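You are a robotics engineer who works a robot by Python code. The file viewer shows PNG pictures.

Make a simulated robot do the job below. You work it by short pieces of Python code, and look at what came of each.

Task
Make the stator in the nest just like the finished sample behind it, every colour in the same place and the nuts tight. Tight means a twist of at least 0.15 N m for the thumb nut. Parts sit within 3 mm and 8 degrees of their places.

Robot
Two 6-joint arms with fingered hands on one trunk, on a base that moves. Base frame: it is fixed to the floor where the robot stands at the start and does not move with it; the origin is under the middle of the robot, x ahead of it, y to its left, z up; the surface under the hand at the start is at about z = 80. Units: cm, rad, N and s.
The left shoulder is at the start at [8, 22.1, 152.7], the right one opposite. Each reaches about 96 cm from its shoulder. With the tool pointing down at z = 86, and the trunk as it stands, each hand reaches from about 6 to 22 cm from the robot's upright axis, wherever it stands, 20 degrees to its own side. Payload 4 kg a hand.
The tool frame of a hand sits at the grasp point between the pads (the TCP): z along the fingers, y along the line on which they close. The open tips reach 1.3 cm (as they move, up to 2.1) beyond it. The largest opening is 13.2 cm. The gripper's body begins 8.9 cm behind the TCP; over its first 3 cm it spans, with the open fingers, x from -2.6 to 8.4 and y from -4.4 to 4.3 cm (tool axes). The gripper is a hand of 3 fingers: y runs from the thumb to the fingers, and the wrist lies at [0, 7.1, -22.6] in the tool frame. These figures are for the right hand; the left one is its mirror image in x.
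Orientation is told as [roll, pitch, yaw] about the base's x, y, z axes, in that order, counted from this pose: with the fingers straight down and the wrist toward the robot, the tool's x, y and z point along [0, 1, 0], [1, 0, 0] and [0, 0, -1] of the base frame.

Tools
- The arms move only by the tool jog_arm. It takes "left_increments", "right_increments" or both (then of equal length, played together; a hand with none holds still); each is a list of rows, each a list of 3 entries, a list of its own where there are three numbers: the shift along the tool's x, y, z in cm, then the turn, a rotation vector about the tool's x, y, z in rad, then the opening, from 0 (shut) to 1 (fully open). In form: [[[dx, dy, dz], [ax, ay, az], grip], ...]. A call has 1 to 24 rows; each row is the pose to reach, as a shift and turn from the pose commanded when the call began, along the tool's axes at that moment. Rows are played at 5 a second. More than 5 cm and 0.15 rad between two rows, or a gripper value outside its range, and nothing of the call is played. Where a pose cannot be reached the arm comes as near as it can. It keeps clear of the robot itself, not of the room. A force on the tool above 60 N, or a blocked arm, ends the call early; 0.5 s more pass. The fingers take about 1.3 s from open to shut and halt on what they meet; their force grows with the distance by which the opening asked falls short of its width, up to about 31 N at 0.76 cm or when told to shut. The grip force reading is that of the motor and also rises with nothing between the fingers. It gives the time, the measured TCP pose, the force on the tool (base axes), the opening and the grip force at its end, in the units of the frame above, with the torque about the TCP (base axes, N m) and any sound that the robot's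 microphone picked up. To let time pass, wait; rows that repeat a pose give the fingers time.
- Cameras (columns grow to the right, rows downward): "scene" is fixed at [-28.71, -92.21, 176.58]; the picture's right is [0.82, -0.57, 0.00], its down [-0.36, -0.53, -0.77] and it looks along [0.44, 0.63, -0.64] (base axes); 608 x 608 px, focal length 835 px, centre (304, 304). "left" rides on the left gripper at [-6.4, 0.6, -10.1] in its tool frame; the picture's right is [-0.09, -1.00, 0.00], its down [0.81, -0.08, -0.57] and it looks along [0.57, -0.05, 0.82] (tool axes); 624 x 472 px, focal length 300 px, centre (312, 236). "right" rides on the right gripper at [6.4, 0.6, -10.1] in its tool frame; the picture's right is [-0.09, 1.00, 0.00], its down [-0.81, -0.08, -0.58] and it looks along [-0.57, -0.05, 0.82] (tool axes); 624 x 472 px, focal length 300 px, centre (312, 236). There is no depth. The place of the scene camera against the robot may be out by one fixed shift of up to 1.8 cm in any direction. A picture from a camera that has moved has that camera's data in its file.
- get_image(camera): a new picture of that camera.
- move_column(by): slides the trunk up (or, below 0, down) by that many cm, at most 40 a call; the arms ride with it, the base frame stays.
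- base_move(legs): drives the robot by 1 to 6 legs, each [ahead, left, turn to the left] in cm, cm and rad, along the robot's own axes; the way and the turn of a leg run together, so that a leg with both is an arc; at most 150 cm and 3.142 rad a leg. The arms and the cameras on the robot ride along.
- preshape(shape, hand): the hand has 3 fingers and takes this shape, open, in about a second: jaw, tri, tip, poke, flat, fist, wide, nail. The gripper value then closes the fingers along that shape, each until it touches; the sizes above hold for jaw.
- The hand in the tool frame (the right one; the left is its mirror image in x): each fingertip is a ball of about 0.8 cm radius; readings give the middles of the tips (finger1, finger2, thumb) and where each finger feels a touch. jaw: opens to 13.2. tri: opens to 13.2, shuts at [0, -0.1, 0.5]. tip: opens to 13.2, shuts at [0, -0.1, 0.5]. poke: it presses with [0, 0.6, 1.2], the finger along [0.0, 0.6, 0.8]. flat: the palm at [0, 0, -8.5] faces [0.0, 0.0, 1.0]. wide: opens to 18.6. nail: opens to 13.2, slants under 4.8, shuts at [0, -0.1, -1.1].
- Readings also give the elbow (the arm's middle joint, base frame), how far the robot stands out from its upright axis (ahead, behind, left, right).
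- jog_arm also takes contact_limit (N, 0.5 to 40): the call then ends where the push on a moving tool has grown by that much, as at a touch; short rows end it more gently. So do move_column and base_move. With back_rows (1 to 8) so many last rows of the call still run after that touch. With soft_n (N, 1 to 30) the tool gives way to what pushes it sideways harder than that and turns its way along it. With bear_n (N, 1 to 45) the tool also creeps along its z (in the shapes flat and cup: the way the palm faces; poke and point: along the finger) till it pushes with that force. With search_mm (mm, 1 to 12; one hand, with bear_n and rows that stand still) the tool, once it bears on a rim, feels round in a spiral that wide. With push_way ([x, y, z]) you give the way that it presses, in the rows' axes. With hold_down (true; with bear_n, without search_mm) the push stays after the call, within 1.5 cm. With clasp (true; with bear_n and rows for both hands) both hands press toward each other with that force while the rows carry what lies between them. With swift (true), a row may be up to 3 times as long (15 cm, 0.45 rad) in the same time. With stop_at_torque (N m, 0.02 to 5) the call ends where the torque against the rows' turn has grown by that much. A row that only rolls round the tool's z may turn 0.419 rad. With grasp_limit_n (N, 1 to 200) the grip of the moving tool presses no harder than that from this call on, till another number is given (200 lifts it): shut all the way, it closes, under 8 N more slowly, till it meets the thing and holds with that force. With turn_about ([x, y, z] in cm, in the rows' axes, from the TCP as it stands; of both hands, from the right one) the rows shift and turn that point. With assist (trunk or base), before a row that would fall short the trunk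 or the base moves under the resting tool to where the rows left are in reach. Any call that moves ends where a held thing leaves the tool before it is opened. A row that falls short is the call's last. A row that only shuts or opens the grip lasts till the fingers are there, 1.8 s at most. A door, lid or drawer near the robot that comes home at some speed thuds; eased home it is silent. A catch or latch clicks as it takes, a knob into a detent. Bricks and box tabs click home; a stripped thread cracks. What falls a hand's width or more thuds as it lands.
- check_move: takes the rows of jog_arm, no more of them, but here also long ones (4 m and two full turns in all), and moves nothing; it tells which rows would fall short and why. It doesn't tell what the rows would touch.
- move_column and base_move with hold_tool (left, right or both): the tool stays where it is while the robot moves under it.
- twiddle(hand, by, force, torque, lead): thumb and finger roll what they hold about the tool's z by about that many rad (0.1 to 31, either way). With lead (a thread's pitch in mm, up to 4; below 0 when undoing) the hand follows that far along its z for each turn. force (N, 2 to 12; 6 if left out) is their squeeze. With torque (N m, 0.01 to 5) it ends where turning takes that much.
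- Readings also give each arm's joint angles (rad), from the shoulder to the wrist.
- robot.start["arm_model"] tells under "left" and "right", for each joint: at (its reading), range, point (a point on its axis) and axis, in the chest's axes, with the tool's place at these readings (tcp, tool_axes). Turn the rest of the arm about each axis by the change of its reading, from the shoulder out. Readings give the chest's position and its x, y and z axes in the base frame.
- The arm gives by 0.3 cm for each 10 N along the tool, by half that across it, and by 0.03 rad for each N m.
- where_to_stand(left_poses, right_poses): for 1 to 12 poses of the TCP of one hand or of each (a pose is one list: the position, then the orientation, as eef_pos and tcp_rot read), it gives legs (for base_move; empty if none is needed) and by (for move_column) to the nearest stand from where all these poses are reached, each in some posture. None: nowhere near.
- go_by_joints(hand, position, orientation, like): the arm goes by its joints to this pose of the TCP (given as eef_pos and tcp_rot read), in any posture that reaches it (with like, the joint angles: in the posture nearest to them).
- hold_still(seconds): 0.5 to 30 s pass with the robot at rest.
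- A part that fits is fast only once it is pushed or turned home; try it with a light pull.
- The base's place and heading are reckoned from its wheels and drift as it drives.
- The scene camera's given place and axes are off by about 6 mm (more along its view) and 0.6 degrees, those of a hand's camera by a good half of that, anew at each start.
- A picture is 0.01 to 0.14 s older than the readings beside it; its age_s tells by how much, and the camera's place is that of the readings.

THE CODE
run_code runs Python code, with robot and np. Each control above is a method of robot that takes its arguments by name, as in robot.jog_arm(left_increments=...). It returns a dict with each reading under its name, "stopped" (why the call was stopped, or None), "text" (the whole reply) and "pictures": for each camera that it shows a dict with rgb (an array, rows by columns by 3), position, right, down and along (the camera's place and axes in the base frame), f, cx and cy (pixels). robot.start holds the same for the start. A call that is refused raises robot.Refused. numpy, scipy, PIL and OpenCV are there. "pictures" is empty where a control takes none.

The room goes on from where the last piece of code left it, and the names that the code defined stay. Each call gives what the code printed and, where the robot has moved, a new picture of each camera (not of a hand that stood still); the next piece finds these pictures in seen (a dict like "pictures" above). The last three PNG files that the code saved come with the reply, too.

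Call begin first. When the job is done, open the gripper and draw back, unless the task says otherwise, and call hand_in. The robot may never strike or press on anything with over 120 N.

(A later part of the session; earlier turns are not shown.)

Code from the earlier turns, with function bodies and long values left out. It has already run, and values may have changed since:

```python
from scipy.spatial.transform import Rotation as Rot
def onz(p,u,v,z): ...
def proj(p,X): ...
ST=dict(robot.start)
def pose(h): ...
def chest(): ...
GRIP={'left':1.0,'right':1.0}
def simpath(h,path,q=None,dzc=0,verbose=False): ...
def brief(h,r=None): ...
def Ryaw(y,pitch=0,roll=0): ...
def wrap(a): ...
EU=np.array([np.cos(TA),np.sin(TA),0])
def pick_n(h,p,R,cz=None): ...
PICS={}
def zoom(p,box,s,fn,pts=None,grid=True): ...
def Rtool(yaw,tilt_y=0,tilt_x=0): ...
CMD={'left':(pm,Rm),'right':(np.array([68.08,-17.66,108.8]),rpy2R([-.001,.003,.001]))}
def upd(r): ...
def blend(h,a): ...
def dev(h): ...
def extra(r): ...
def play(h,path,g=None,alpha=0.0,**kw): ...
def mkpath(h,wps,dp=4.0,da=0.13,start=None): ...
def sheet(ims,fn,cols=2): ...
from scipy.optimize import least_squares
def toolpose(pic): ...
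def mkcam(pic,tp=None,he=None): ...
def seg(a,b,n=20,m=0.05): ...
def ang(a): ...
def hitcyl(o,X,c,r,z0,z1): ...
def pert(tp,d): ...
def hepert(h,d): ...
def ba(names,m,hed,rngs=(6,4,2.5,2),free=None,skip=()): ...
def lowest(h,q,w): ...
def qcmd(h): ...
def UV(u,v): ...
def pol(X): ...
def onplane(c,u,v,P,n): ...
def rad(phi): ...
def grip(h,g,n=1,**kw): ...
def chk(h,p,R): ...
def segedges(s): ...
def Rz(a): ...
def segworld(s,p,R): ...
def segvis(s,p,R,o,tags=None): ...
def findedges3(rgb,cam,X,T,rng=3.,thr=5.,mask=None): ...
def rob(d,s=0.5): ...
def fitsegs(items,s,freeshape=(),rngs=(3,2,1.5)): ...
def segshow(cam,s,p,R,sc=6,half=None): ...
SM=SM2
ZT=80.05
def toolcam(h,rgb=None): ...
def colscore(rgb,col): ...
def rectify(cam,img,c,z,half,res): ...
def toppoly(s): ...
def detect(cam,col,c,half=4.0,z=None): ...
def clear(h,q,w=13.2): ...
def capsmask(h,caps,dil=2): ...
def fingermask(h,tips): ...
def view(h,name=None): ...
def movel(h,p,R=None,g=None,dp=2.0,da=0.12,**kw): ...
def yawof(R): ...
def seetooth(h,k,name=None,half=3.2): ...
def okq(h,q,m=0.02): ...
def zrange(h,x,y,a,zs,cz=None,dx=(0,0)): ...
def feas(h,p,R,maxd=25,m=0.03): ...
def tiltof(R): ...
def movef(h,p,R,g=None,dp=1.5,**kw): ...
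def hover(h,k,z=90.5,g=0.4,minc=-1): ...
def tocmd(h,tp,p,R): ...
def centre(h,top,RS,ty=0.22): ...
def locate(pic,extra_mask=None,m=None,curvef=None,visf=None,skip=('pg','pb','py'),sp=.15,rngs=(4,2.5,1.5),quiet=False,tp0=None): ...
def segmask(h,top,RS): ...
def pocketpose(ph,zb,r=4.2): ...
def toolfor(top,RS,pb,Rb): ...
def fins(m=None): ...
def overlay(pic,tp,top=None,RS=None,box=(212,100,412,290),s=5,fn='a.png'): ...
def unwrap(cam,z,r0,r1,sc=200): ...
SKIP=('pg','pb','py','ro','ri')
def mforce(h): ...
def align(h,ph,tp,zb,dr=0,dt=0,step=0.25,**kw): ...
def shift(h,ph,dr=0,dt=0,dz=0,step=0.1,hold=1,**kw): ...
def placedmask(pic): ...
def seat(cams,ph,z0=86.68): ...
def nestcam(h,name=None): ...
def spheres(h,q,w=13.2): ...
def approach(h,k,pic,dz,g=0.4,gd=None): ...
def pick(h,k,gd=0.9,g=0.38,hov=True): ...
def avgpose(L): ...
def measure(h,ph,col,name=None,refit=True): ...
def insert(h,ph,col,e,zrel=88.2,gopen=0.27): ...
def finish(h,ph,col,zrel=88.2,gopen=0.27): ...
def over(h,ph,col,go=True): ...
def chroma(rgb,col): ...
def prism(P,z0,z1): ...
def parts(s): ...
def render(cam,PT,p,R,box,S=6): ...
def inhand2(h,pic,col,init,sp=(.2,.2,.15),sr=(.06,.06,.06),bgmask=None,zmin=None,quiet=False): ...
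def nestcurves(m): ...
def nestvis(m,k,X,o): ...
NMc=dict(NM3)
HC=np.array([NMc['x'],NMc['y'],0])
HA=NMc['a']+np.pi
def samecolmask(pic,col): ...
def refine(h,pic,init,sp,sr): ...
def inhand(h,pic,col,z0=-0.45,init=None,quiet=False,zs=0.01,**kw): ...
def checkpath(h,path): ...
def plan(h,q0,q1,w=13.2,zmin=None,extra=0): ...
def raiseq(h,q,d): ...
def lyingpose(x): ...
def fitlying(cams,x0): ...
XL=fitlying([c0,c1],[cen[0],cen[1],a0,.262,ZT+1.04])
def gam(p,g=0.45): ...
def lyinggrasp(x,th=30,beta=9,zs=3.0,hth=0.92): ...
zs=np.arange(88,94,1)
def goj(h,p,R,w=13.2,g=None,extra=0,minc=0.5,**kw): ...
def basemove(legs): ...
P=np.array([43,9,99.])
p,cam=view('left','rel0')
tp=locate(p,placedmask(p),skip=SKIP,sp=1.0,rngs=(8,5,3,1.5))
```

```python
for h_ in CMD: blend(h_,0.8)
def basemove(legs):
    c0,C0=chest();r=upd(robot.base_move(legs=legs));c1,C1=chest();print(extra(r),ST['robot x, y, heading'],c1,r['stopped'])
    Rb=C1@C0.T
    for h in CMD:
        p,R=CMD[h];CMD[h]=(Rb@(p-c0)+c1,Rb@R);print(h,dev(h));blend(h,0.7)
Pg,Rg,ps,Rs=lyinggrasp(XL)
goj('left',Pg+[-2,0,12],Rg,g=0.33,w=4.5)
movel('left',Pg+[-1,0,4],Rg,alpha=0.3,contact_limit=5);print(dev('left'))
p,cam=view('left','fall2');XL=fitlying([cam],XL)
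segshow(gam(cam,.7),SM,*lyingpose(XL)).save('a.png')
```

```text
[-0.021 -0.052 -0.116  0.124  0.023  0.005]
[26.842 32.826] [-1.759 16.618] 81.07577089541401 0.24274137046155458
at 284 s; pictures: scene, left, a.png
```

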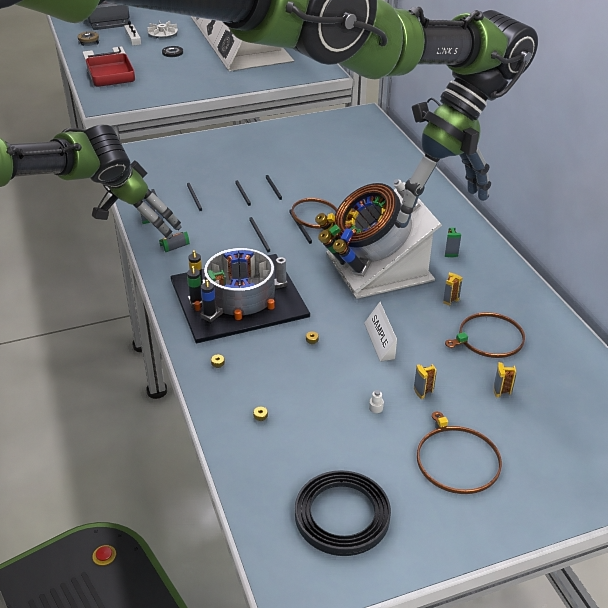

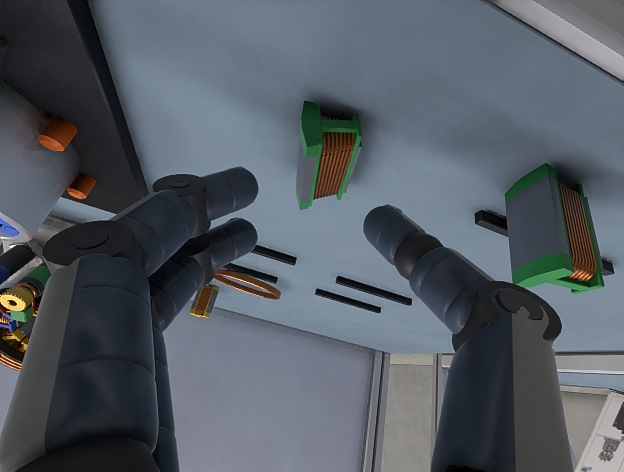

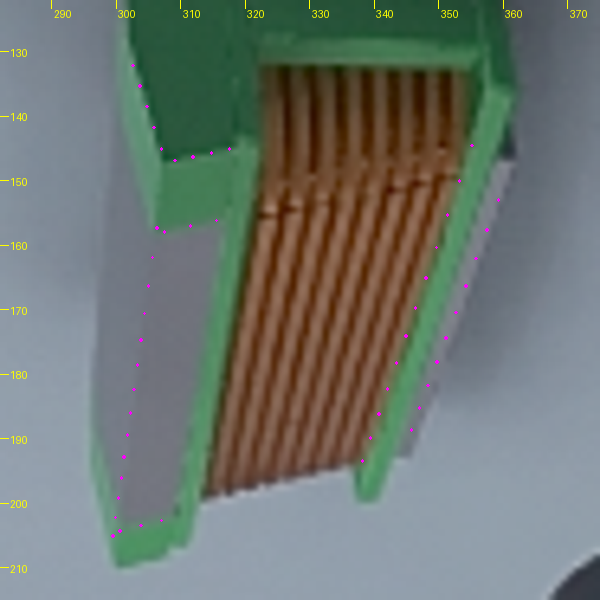

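```python
XL[3]=.262;XL[4]=ZT+1.0;XL[2]=np.radians(-1.2)
Pg,Rg,ps,Rs=lyinggrasp(XL);pc,Rc=tocmd('left',toolpose(p),Pg,Rg)
movel('left',pc+[0,0,2.5],Rc,g=0.31,contact_limit=4)
r=movel('left',pc+[0,0,0.35],Rc,dp=0.4,contact_limit=3);brief('left')
r=play('left',mkpath('left',[(pc+[0,0,-0.25],Rc)],0.05),contact_limit=2);brief('left');print(pc,ST.get('left_touch') if 'left_touch' in r else None)
p,cam=view('left','fall3');zoom(gam(p,.7),(230,140,410,300),6,'a.png')
```

```text
left t 286.6 pos [26.16, 33.05, 81.96] rpy [ 30.3  -9.1 -91.2] F [-0.5, 0.1, 0.3] M [0.01, -0.03, -0.02] w 4.04 gf 0.2 stop None
  >> ["stopped in row 5 (left hand): the force on the tool changed by as much as was asked; the commanded pose now lies on the row's line, as far along as the tool got"]
  stop/dev: stopped in row 5 (left hand): the force on the tool changed by as much as was asked; the commanded pose now lies on the row's line, as far along as the tool got [-0.017  0.034  0.608  0.234 -0.157  0.246]
left t 288.1 pos [26.22, 33.1, 81.98] rpy [ 30.1  -8.9 -91. ] F [0.1, 0.7, 0.9] M [0.02, 0.0, 0.0] w 4.07 gf 0.1 stop stopped in row 5 (left hand): the force on the tool changed by as much as was asked; the commanded pose now lies on the row's line, as far along as the tool got
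[26.237 33.066 81.622] [None, None, [-0.53, -3.21, 1.58]]
at 288 s; pictures: scene, left, a.png
```

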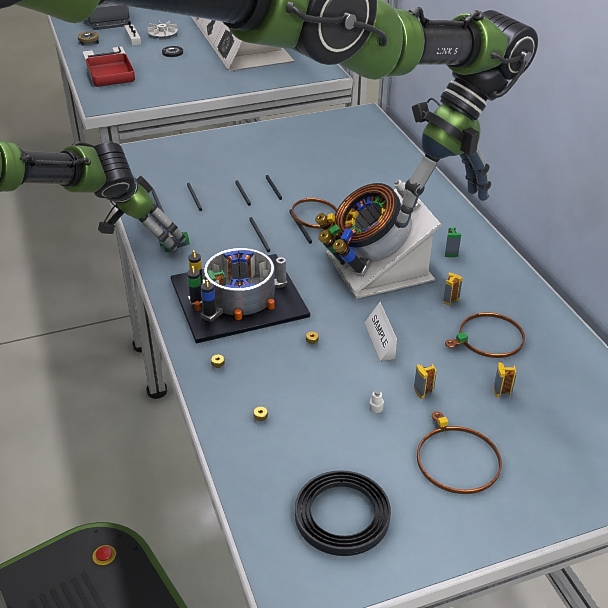

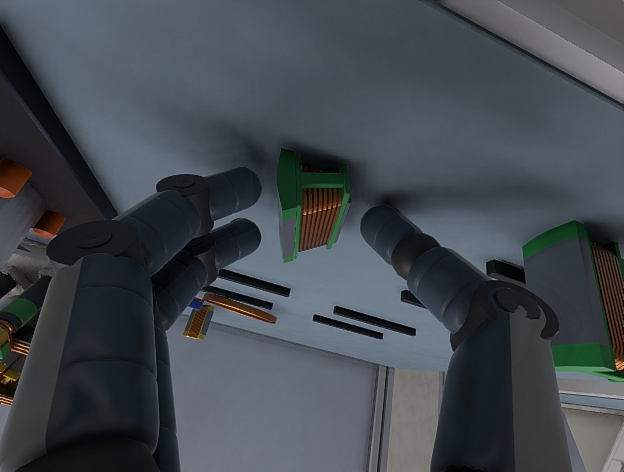

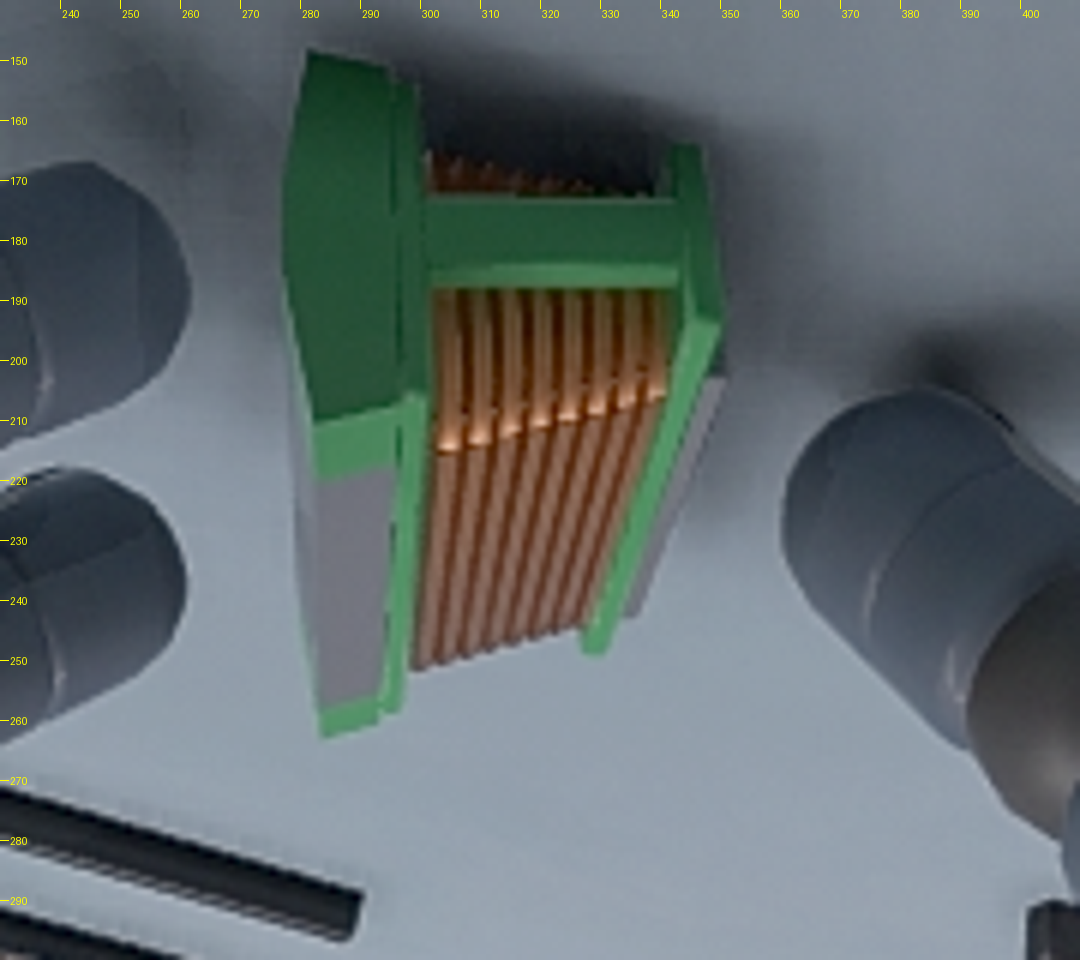

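```python
print(ST['left_fingertips'])
r=grip('left',0.0,grasp_limit_n=12);brief('left');print(ST['left_fingertips'],r.get('left_touch'))
p,cam=view('left','fall4');ims=[zoom(gam(p,.7),(240,130,400,290),4,None)]
r=movel('left',CMD['left'][0]+[0,0,0.5],dp=0.1);r=upd(robot.hold_still(seconds=2));brief('left');print(ST['left_fingertips'],r.get('left_touch'),r.get('left_mean force'))
p,cam=view('left','fall5');ims.append(zoom(gam(p,.7),(240,130,400,290),4,None));sheet(ims,'a.png')
```

```text
[[-1.23, 2.76, 0.47], [1.18, 2.87, 0.52], [-0.08, -2.98, 0.33]]
left t 289.5 pos [26.24, 33.11, 81.99] rpy [ 30.3  -9.1 -91.2] F [0.2, 1.0, 1.5] M [0.01, 0.01, 0.0] w 2.21 gf 12.3 stop None
[[-1.21, 2.06, 0.69], [1.24, 1.77, 0.52], [0.01, -2.02, 0.41]] [[-1.14, 1.45, 0.53], [1.13, 1.15, 0.64], [-0.12, -1.33, 0.53]]
left t 293.0 pos [26.35, 33.07, 82.54] rpy [ 30.   -9.3 -91.5] F [-0.1, 1.1, 3.8] M [0.06, -0.02, 0.01] w 1.73 gf 11.4 stop None
[[-1.22, 1.75, 0.6], [1.22, 1.44, 0.37], [0.0, -1.5, 0.33]] [[-1.25, 1.15, 0.73], [1.1, 0.76, 0.55], [-0.12, -1.58, 1.12]] [-0.1, 0.26, 2.55]
at 293 s; pictures: scene, left, a.png
```

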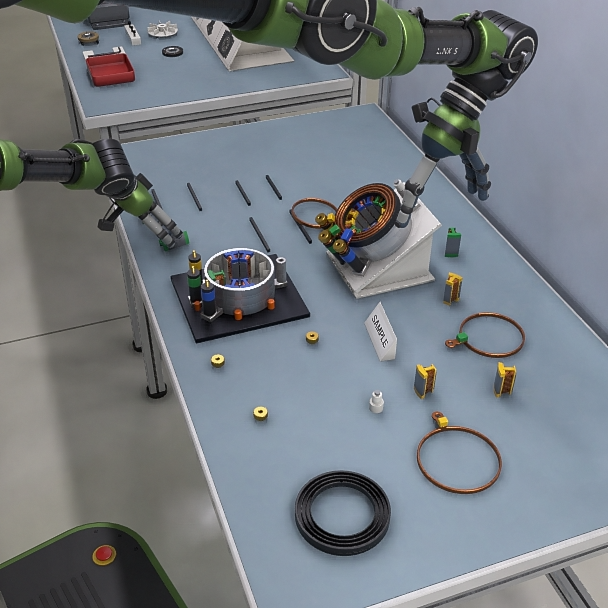

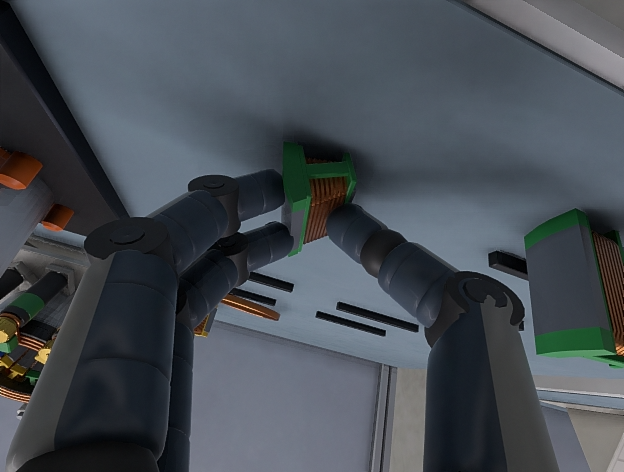

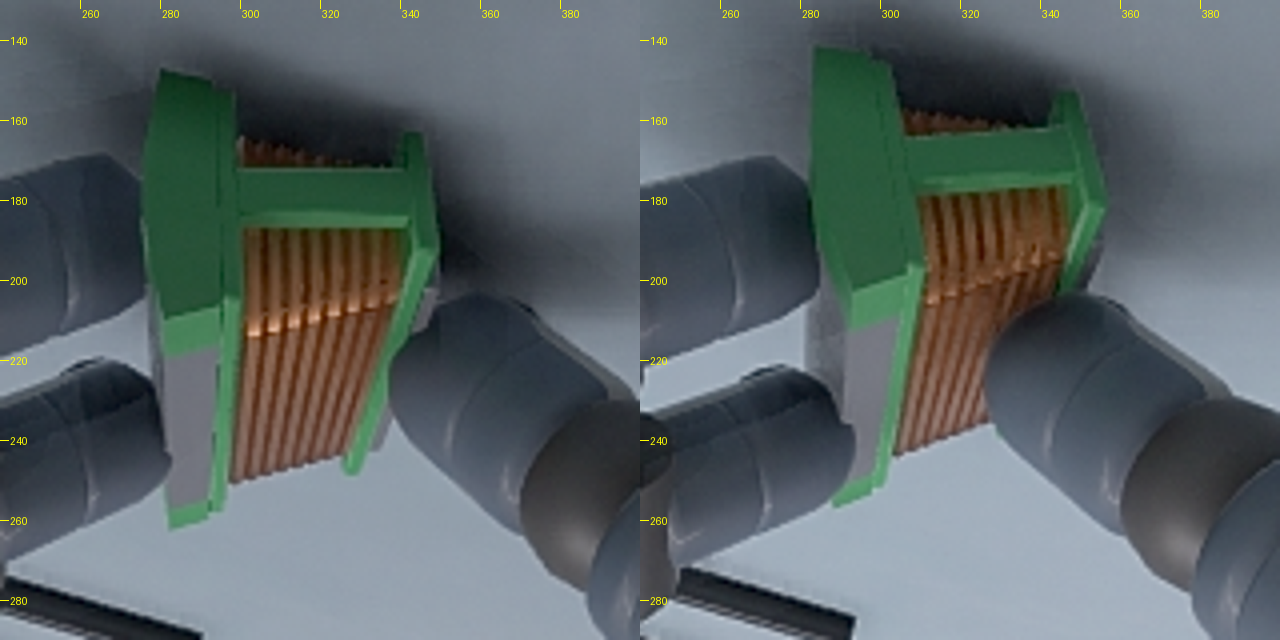

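```python
grip('left',0.33)
movel('left',CMD['left'][0]+[-1,0,6],dp=1.5)
p,cam=view('left');XL=fitlying([cam],XL)
r=upd(robot.preshape(shape='nail',hand='left'));GRIP['left']=1.0
def Rlying(yaw,beta,th):
    return Ryaw(yaw)@Rot.from_euler('x',-beta,degrees=True).as_matrix()@Rot.from_euler('y',th,degrees=True).as_matrix()
R=Rlying(-91,15,0);print(R,Rlying(-91,9,30))
grip('left',0.22);print(ST['left_fingertips'])
goj('left',np.array([35,33,88.]),R,w=3)
movel('left',np.array([35,33,82.6]),R,contact_limit=4)
def touchdown(h,dz,step=0.05,lim=2):
    pc,Rc=CMD[h];r=play(h,mkpath(h,[(pc+[0,0,-dz],Rc)],step),contact_limit=lim);P,Rm=pose(h)
    print('tcp',P,'F',ST[h+'_wrist_force'],'tips z',[round((P+Rm@t)[2],2) for t in ST[h+'_fingertips']],'touch',r.get(h+'_touch'),[None if t is None else round((P+Rm@t)[2],2) for t in r.get(h+'_touch',[])],'tips',ST[h+'_fingertips'])
    return r
touchdown('left',2.8,0.08)
p,cam=view('left');zoom(gam(p,.7),(200,130,440,310),4,'a.png')
```

```text
[26.91  32.754] [-2.772 14.528] 81.07083241951575 0.14227745119509777
[[ 1.    -0.017 -0.005]
 [-0.017 -0.966 -0.259]
 [ 0.     0.259 -0.966]] [[ 0.867 -0.017  0.498]
 [ 0.063 -0.988 -0.144]
 [ 0.494  0.156 -0.855]]
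[[-1.22, 2.31, -0.99], [1.22, 2.18, -1.12], [0.02, -2.33, -1.23]]
  >> ['left hand out of reach, approached as far as the arm can: row 2 (row 2: the arm is stretched; short by 0.3 cm and 0.0 rad)']
  stop/dev: None [ 0.04   0.03   0.92  -0.013 -0.055 -0.257]
tcp [35.04 33.03 80.72] F [0.1, 0.1, -0.1] tips z [np.float64(82.27), np.float64(82.41), np.float64(81.3)] touch None [] tips [[-1.22, 2.31, -0.99], [1.24, 2.29, -1.13], [0.02, -2.33, -1.23]]
at 311 s; pictures: scene, left, a.png
```

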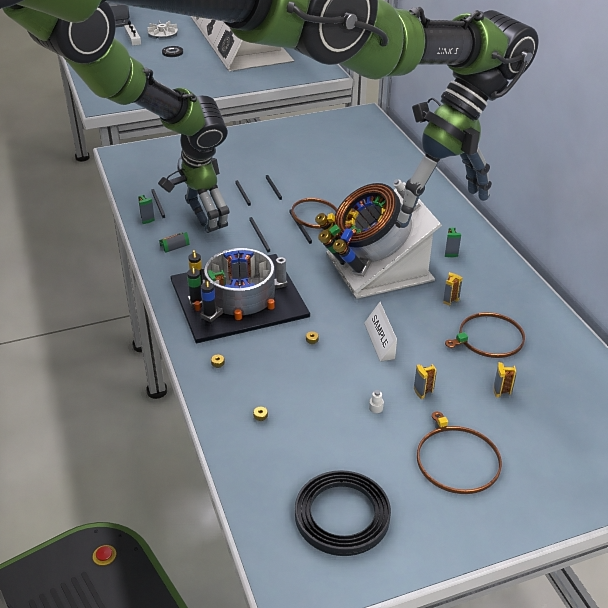

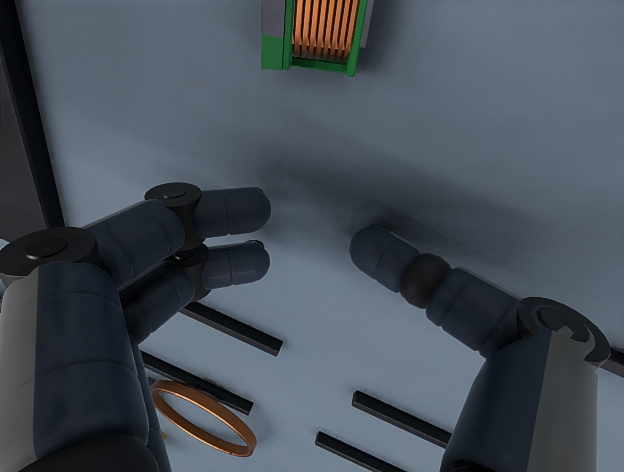

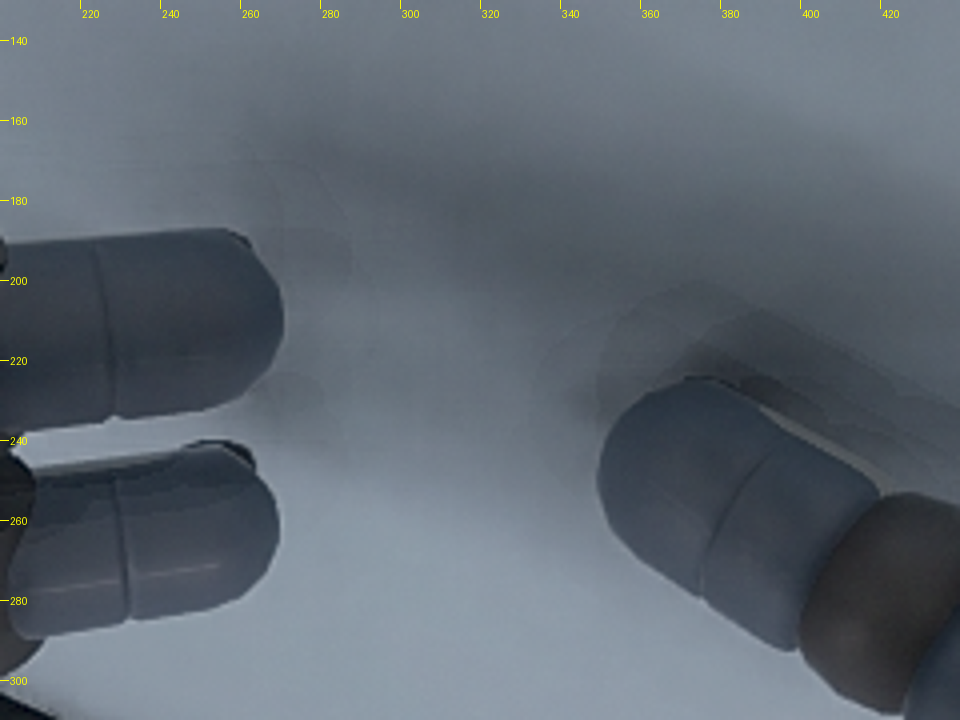

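```python
def column(by):
    r=upd(robot.move_column(by=by));ex=extra(r)
    if ex or r['stopped']: print(ex,r['stopped'])
    for h in CMD: CMD[h]=(CMD[h][0]+[0,0,by],CMD[h][1]);blend(h,0.3)
    print('chest z',ST['chest position'][2],dev('left')[:3],dev('right')[:3])
movel('left',CMD['left'][0]+[0,0,9]);column(-5)
movel('left',np.array([35,33,81.3]),R,contact_limit=4)
touchdown('left',1.5,0.06)
```

```text
chest z 153.5 [-0.084 -0.119  0.245] [0.035 0.056 0.09 ]
  >> ["stopped in row 19 (left hand): the force on the tool changed by as much as was asked; the commanded pose now lies on the row's line, as far along as the tool got"]
  stop/dev: stopped in row 19 (left hand): the force on the tool changed by as much as was asked; the commanded pose now lies on the row's line, as far along as the tool got [-0.1   -0.09   0.69  -0.015 -0.166 -0.228]
tcp [34.9  32.91 80.55] F [-0.8, 0.4, 1.3] tips z [np.float64(82.1), np.float64(82.24), np.float64(81.13)] touch [None, None, [-0.11, -2.26, -0.12]] [None, None, np.float64(80.08)] tips [[-1.22, 2.31, -0.99], [1.24, 2.29, -1.13], [0.02, -2.33, -1.23]]
at 321 s; pictures: scene, right
```

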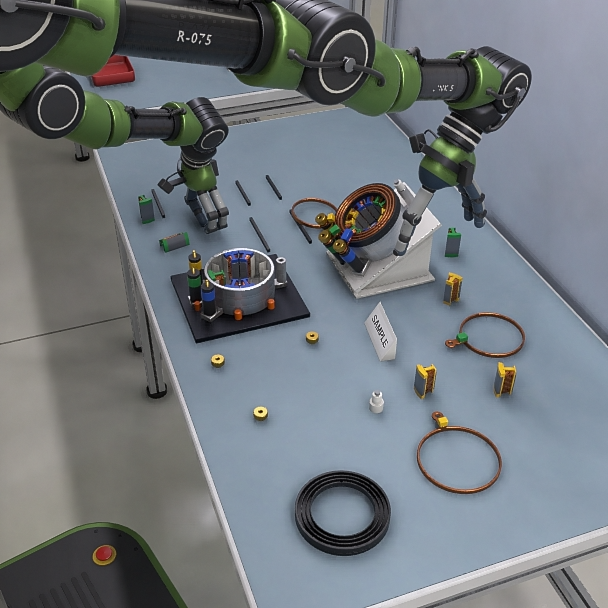

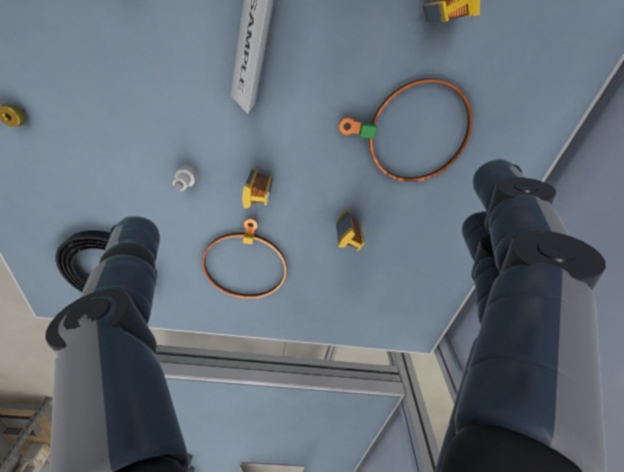

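```python
movel('left',CMD['left'][0]+[0,0,5]);grip('left',0.30)
def lyingpose_tcp(XL,z):
    hd=XL[2];out=ang(hd-np.pi/2)
    return np.array([XL[0],XL[1],z])-0.5*ang(hd)-0.14*out,Rtool(np.degrees(hd)-90)
P,R=lyingpose_tcp(XL,84.5);movel('left',P+[0,0,1],R,alpha=.3);movel('left',P,R,alpha=.3)
p,cam=view('left');XL=fitlying([cam],XL);im0=segshow(gam(cam,.7),SM,*lyingpose(XL))
P,R=lyingpose_tcp(XL,80.7);pc,Rc=tocmd('left',toolpose(p),P,R)
movel('left',np.r_[pc[:2],84],Rc);movel('left',pc,Rc,dp=0.5,contact_limit=3)
r=touchdown('left',1.2,0.06,lim=2.5)
p,cam=view('left');XL2=fitlying([cam],XL);print(lyingpose_tcp(XL2,0)[0],toolpose(p)[0])
sheet([im0,zoom(gam(p,.7),(235,150,395,310),4,None)],'a.png')
```

```text
[26.985 32.736] [-2.672 14.299] 81.07829496422013 0.13169588210273783
  >> ["stopped in row 19 (left hand): the force on the tool changed by as much as was asked; the commanded pose now lies on the row's line, as far along as the tool got"]
  stop/dev: stopped in row 19 (left hand): the force on the tool changed by as much as was asked; the commanded pose now lies on the row's line, as far along as the tool got [-0.041 -0.     0.324  0.009 -0.06   0.114]
tcp [26.45 32.9  79.89] F [0.2, 0.5, 1.5] tips z [np.float64(80.95), np.float64(81.01), np.float64(81.1)] touch [None, None, [-0.25, -2.81, -0.17]] [None, None, np.float64(80.07)] tips [[-1.19, 2.86, -1.08], [1.24, 2.72, -1.12], [-0.01, -2.72, -1.2]]
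[27.007 32.716] [-2.907 15.518] 81.03611859904183 0.17209288885226337
[26.515 32.881  0.   ] [26.518 32.891 79.879]
at 332 s; pictures: scene, left, a.png
```

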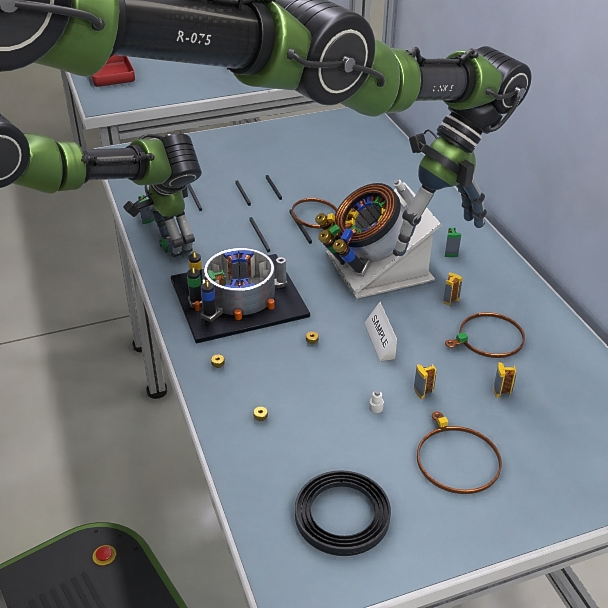

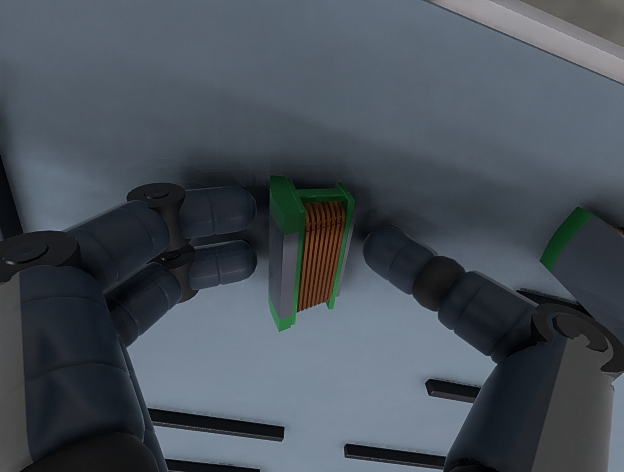

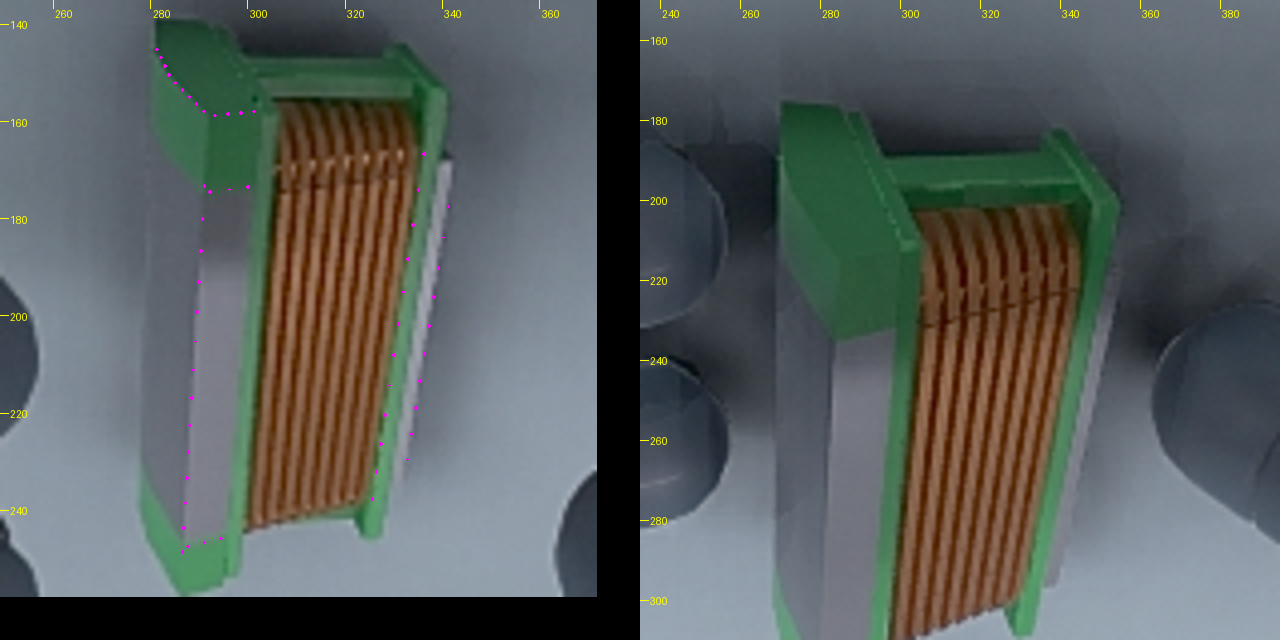

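```python
r=grip('left',0.0,n=2,grasp_limit_n=10,bear_n=2);blend('left',0.5);brief('left');print(ST['left_fingertips'],r.get('left_touch'))
p,cam=view('left','fall6');ims=[zoom(gam(p,.7),(230,160,410,340),3.4,None)]
r=movel('left',CMD['left'][0]+[0,0,0.7],dp=0.1);brief('left');print(ST['left_fingertips'],r.get('left_touch'))
p,cam=view('left','fall7');ims.append(zoom(gam(p,.7),(230,160,410,340),3.4,None))
r=upd(robot.hold_still(seconds=3));brief('left');print(ST['left_fingertips'],r.get('left_touch'),r.get('left_mean force'))
p,cam=view('left','fall8');ims.append(zoom(gam(p,.7),(230,160,410,340),3.4,None));sheet(ims,'a.png')
```

```text
left t 333.3 pos [26.41, 32.9, 79.85] rpy [  0.3   0.1 -92.6] F [-0.1, 1.2, 0.4] M [0.01, 0.0, 0.02] w 2.52 gf 9.4 stop None
[[-1.26, 1.99, -1.1], [1.19, 2.0, -1.17], [0.08, -2.06, -1.32]] [[-1.13, 1.4, -1.03], [1.22, 1.5, -1.07], [-0.05, -1.36, -1.38]]
left t 335.5 pos [26.5, 32.69, 80.49] rpy [  0.3   0.2 -92.6] F [-0.2, -0.2, -1.9] M [0.01, 0.07, 0.0] w 2.47 gf 10.1 stop None
[[-1.17, 1.98, -1.04], [1.23, 2.19, -1.16], [0.08, -2.06, -1.32]] [[-1.11, 1.53, -0.98], [1.15, 1.52, -1.16], [0.07, -1.43, -1.48]]
left t 338.5 pos [26.46, 32.7, 80.47] rpy [  0.3   0.2 -92.6] F [0.6, -0.5, -1.5] M [0.0, 0.04, -0.02] w 2.48 gf 9.7 stop None
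[[-1.21, 1.98, -1.13], [1.17, 2.03, -1.13], [0.03, -2.1, -1.19]] [[-1.06, 1.37, -1.18], [1.17, 1.36, -1.13], [0.0, -1.49, -1.41]] [-0.09, -0.02, -1.57]
at 338 s; pictures: scene, left, a.png
```

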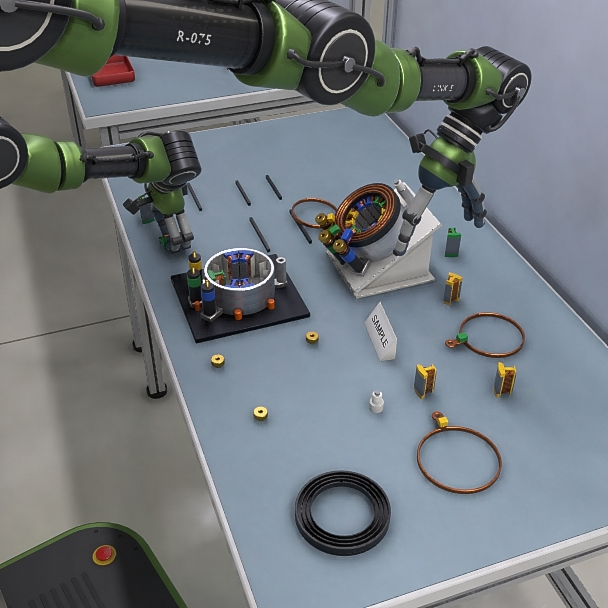

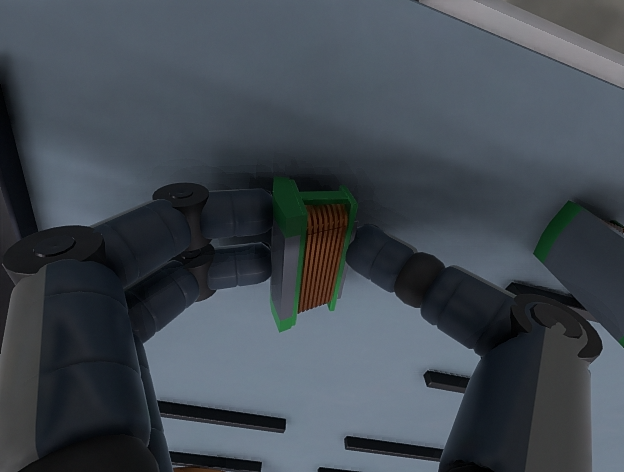

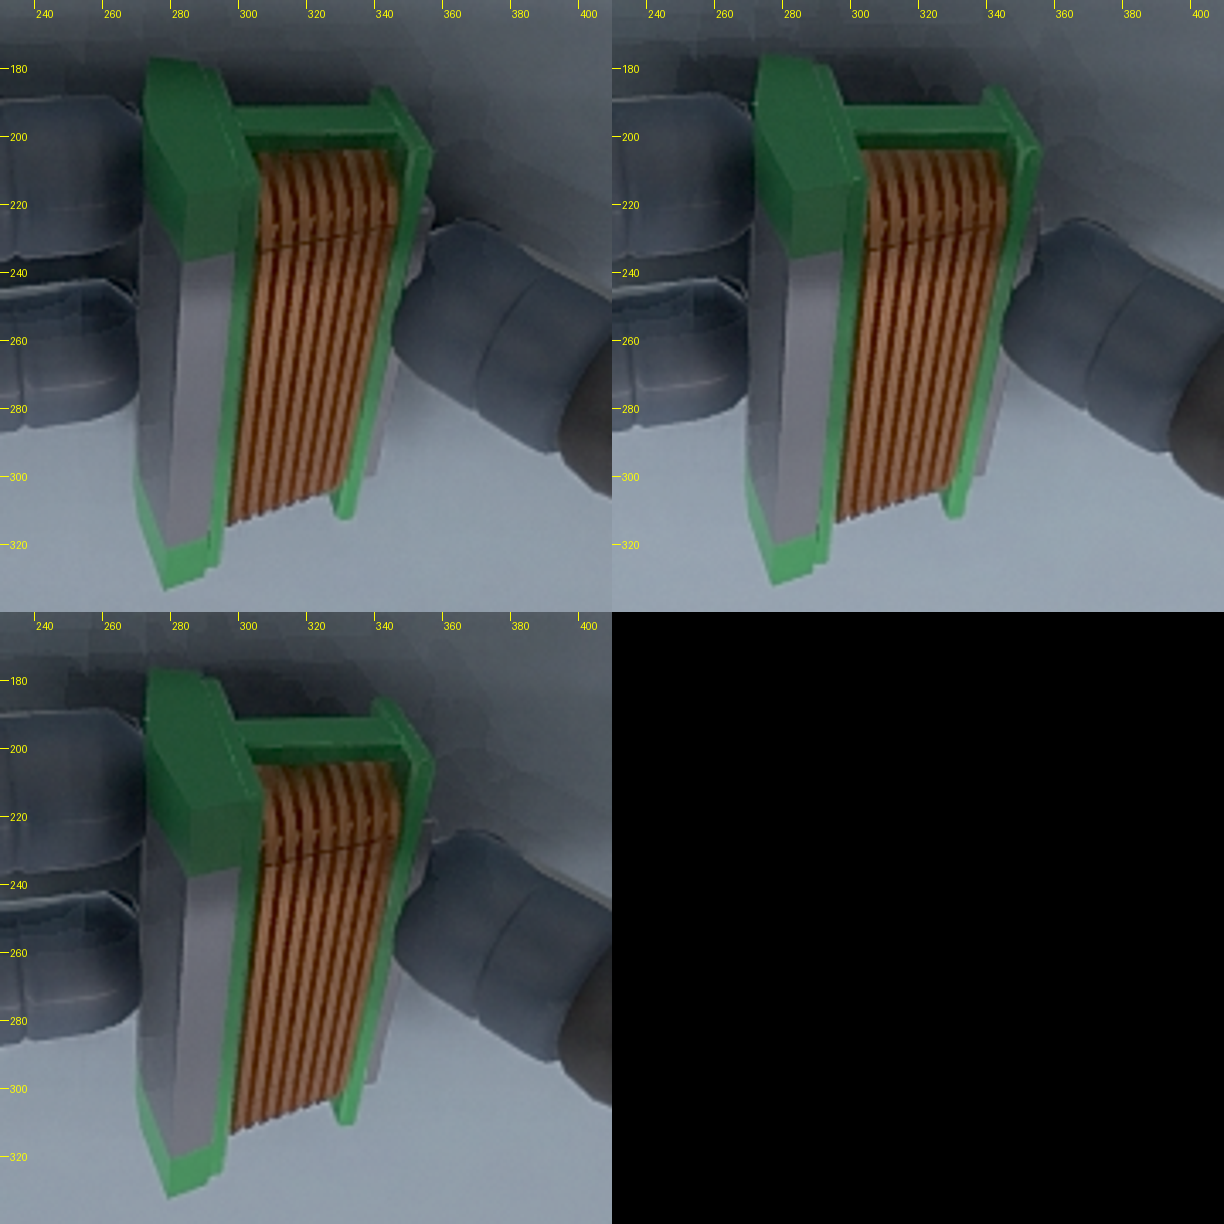

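```python
r=movel('left',CMD['left'][0]+[0,0,-0.55],dp=0.14);brief('left');print(r.get('left_touch'))
p,cam=view('left','fall9')
def segedges2(s):
    E=segedges(s);H=s['H'];out=list(E)
    for X,T,N,tag in E:
        if tag=='top': out.append((X*[1,1,0],T,np.array([[0,0,-1.]]),'end'))
    for g in(1,-1):
        for x_,w_ in((s['xf'],s['wf']),(s['x0'],s['wi'])):
            X,T=seg((x_,g*w_,0),(x_,g*w_,H),12,.1);out.append((X,T,np.array([[0,g,0.]]),'v2'))
    return out
def fit6(h,pic,p0,R0_,rngs=(4,3,2,1.5)):
    cam=toolcam(h,pic['rgb']);E=segedges2(SM);ol=R0_.T@(cam['position']-p0);X0=[];T0=[]
    for X,T,N,tag in E:
        d=ol-X;d/=np.linalg.norm(d,axis=1)[:,None];ok=((d@N.T).max(1)>0.15)&(tag!='shoe');X0.append(X[ok]);T0.append(T[ok])
    X0=np.vstack(X0);T0=np.vstack(T0);x=np.zeros(6);c=np.array([0,0,2.6])
    def un(x): R=R0_@Rot.from_rotvec(x[3:]).as_matrix();return p0+R0_@c+x[:3]-R@c,R
    for rng in rngs:
        p,R=un(x);u,n,ok=findedges3(pic['rgb'],cam,X0@R.T+p,T0@R.T,rng,2.5)
        def res(x,raw=False):
            p,R=un(x);r=((proj(cam,X0[ok]@R.T+p)-u[ok])*n[ok]).sum(1)
            return r if raw else np.r_[rob(r,.3*rng),x[:3]/.2,x[3:]/.1]
        x=least_squares(res,x,max_nfev=10).x
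    p,R=un(x);return p,R,np.median(np.abs(res(x,True)))
pw,Rw=lyingpose(XL2);tp=toolpose(PICS['fall6']);p_,R_=tp[1].T@(pw-tp[0]),tp[1].T@Rw
for n in('fall6','fall7','fall8','fall9'):
    p_,R_,med=fit6('left',PICS[n],p_,R_);print(n,'centre',p_+R_[:,2]*2.6,'roll',np.degrees(np.arctan2(-R_[2,0],R_[1,0])),'axis',R_[:,2],med)
LIE=(p_,R_)
segshow(gam(toolcam('left',PICS['fall9']['rgb']),.7),SM,p_,R_).save('a.png')
```

```text
left t 339.5 pos [26.45, 32.78, 80.07] rpy [  0.3   0.2 -92.6] F [-0.6, 0.3, -1.5] M [0.0, 0.0, -0.05] w 2.48 gf 10.5 stop None
[[-1.06, 1.34, -1.05], [1.17, 1.4, -1.09], [0.03, -1.48, -1.37]]
fall6 centre [ 0.578  0.069 -1.208] roll 12.665791838528378 axis [1.    0.008 0.005] 0.2443586868824626
fall7 centre [ 0.568  0.09  -1.194] roll 11.664356757661134 axis [1.    0.011 0.007] 0.23559875918197548
fall8 centre [ 0.578  0.052 -1.177] roll 13.628932036132738 axis [1.    0.01  0.018] 0.21584008528456536
fall9 centre [ 0.578  0.051 -1.177] roll 13.549390784472171 axis [1.    0.009 0.017] 0.20570568897820202
at 339 s; pictures: scene, left, a.png
```

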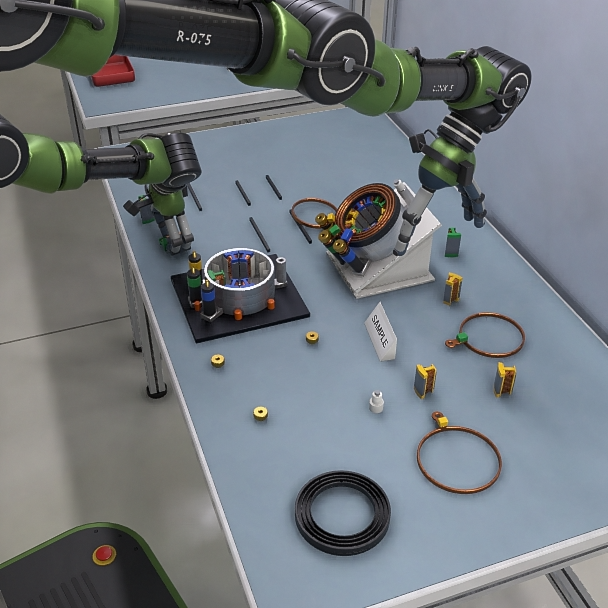

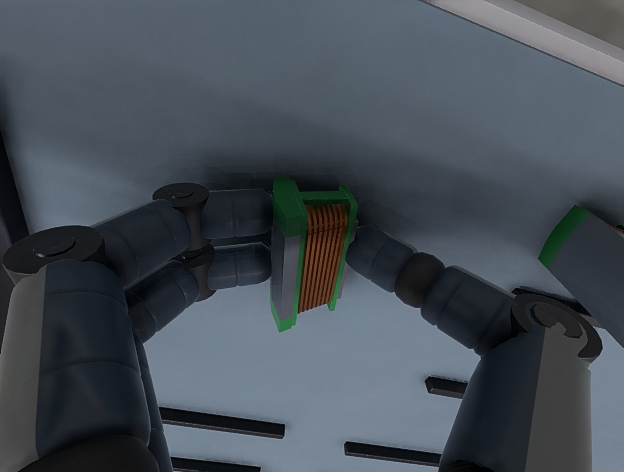

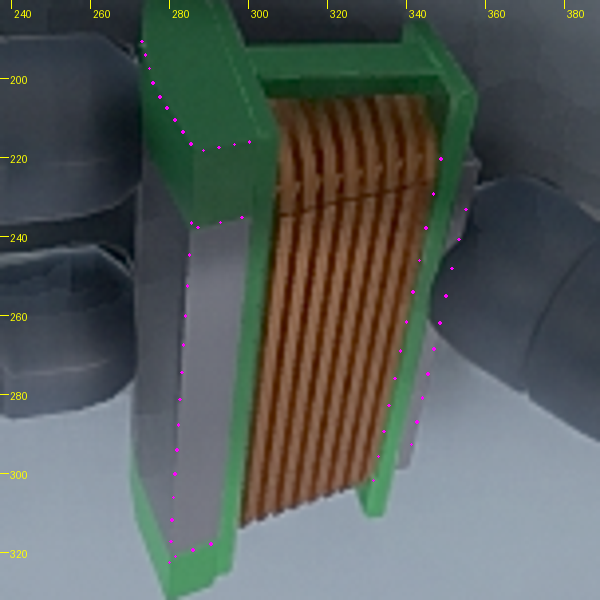

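```python
c_=mkcam(PICS['fall6']);print('edge u',[onz(c_,u,v,ZT)@EU for u,v in[(425,2),(620,86)]])
pl,Rl=LIE;cen_t=pl+Rl[:,2]*2.6   # tooth centre in the tool
SD=UV(16.0,36.8)
def tool_at(cw,R): return np.array(cw)-R@cen_t,R
def pitched(a): return Rtool(75.5)@Rot.from_euler('y',-a,degrees=True).as_matrix()
print(pitched(87))
pc,Rc=CMD['left'];cw=pc+Rc@cen_t
wB=[tool_at(cw+[0,0,2.2],Rc)]+[tool_at((cw+[0,0,2.2])*(1-s)+(SD+[0,0,83.4])*s,Rtool(-92.6+s*168.1)) for s in np.linspace(0,1,9)[1:]]
pathB=mkpath('left',wB,0.8,0.11);ok,i,qs=simpath('left',pathB);print(ok,i,len(pathB),np.array(qs)[::4])
wC=[tool_at(SD+[0,0,83.4+1.2*min(1,a/30)],pitched(a)) for a in np.linspace(0,87,8)[1:]]
for dzc in(-6,-10,-14):
    pathC=mkpath('left',wC+[tool_at(SD+[0,0,82.6],pitched(87))],0.8,0.1,start=pathB[-1])
    q0=pick_n('left',*pathB[-1],cz=153.5+dzc);ok,i,qc=simpath('left',pathC,q0,dzc);print(dzc,ok,i,len(pathC));print(np.array(qc)[::3]);print(qc[-1],[okq('left',q) for q in qc].count(False))
```

```text
edge u [np.float64(9.830629455092494), np.float64(9.86928080464158)]
[[-0.051  0.25   0.967]
 [ 0.013  0.968 -0.25 ]
 [-0.999  0.    -0.052]]
True 35 35 [[ 0.095  0.08   1.206 -0.735 -1.261 -1.485]
 [ 0.09   0.098  1.229 -0.709 -1.414 -1.374]
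 [ 0.097  0.167  1.142 -0.632 -1.62  -1.092]
 [ 0.123  0.229  1.059 -0.502 -1.779 -0.801]
 [ 0.163  0.277  0.991 -0.327 -1.888 -0.497]
 [ 0.212  0.302  0.953 -0.122 -1.944 -0.181]
 [ 0.266  0.3    0.956  0.093 -1.949  0.139]
 [ 0.32   0.27   1.     0.299 -1.904  0.454]
 [ 0.369  0.217  1.075  0.476 -1.808  0.756]]
-6 True 24 24
[[ 0.412  0.097  1.416  0.603 -1.885  0.961]
 [ 0.487  0.002  1.521  0.694 -1.809  0.796]
 [ 0.571 -0.075  1.566  0.802 -1.736  0.597]
 [ 0.658 -0.126  1.545  0.925 -1.679  0.364]
 [ 0.742 -0.147  1.463  1.058 -1.652  0.108]
 [ 0.812 -0.133  1.322  1.191 -1.662 -0.16 ]
 [ 0.859 -0.077  1.117  1.313 -1.704 -0.44 ]
 [ 0.873  0.009  0.879  1.377 -1.74  -0.671]]
[ 0.873  0.054  0.766  1.366 -1.727 -0.738] 0
-10 False 0 24
[]
Traceback (most recent call last):
  File "code74", line 14, in <module>
    q0=pick_n('left',*pathB[-1],cz=153.5+dzc);ok,i,qc=simpath('left',pathC,q0,dzc);print(dzc,ok,i,len(pathC));print(np.array(qc)[::3]);print(qc[-1],[okq('left',q) for q in qc].count(False))
                                                                                                                                             ~~^^^^
IndexError: list index out of range
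at 339 s; pictures: none, as the robot has not moved
```

```python
print(checkpath('left',pathB))
r=play('left',pathB+[pathB[-1]],contact_limit=8) if False else play('left',pathB+[pathB[-1]]);brief('left');print(r.get('left_touch'),dev('left'))
p,cam=view('left','fall10');p_,R_,med=fit6('left',p,*LIE);print('centre',p_+R_[:,2]*2.6,'roll',np.degrees(np.arctan2(-R_[2,0],R_[1,0])),'axis',R_[:,2],med);LIE=(p_,R_)
```

```text
every row is in reach
left t 347.6 pos [25.28, 31.38, 82.24] rpy [ 0.   0.1 75.3] F [0.8, -0.4, -2.5] M [0.0, -0.02, -0.02] w 2.43 gf 10.5 stop None
[[-1.13, 1.38, -1.05], [1.14, 1.4, -1.14], [0.09, -1.53, -1.36]] [ 0.028 -0.048  0.017 -0.055  0.014 -0.156]
centre [ 0.606  0.052 -1.125] roll 13.001113119166236 axis [1.    0.01  0.002] 0.16781570037583804
at 348 s; pictures: scene, left
```

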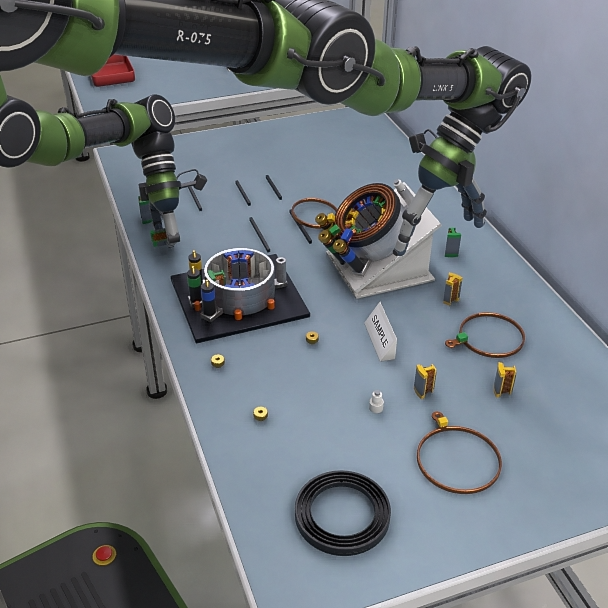

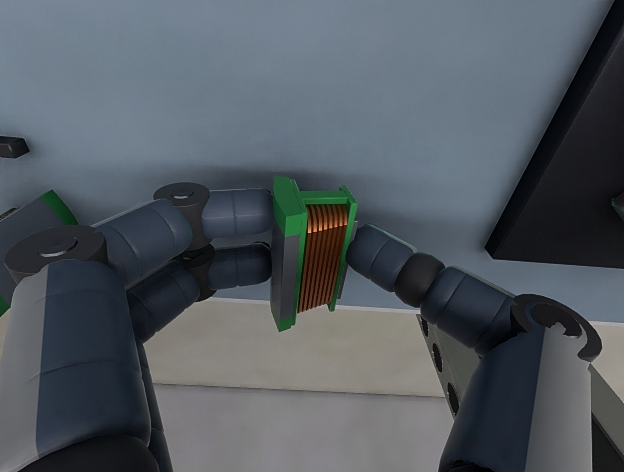

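```python
r=upd(robot.move_column(by=-5.5,hold_tool='left'));print(extra(r),r['stopped'],dev('left'),ST['chest position']);blend('left',0.5);CMD['right']=(CMD['right'][0]+[0,0,-5.5],CMD['right'][1])
pl,Rl=LIE;cen_t=pl+Rl[:,2]*2.6
wC=[tool_at(SD+[0,0,83.4+1.2*min(1,a/30)],pitched(a)) for a in np.linspace(0,88,8)[1:]]
pathC=mkpath('left',wC,0.8,0.1);t=checkpath('left',pathC);print(t)
assert t.startswith('every')
r=play('left',pathC+[pathC[-1]]);brief('left');print(r.get('left_touch'),dev('left'))
p,cam=view('left','fall11');p_,R_,med=fit6('left',p,*LIE);print('centre',p_+R_[:,2]*2.6,'roll',np.degrees(np.arctan2(-R_[2,0],R_[1,0])),'axis',R_[:,2],med);LIE=(p_,R_)
print('axis in world',pose('left')[1]@R_[:,2])
```

```text
[] None [ 0.068 -0.038  0.067 -0.055  0.014 -0.156] [-19.74, 0.09, 147.92]
every row is in reach
left t 354.1 pos [25.78, 31.25, 85.09] rpy [-87.9  -0.1  75.5] F [-0.1, -0.1, -1.5] M [-0.05, 0.0, 0.03] w 2.41 gf 9.8 stop None
[[-1.17, 1.41, -1.14], [1.21, 1.45, -1.01], [0.0, -1.48, -1.4]] [-0.021 -0.034 -0.076  0.083  0.09  -0.041]
centre [ 0.633  0.039 -1.095] roll 12.260258279195376 axis [0.999 0.009 0.03 ] 0.21279814396971292
axis in world [-0.004  0.011 -1.   ]
at 354 s; pictures: scene, right, left
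```

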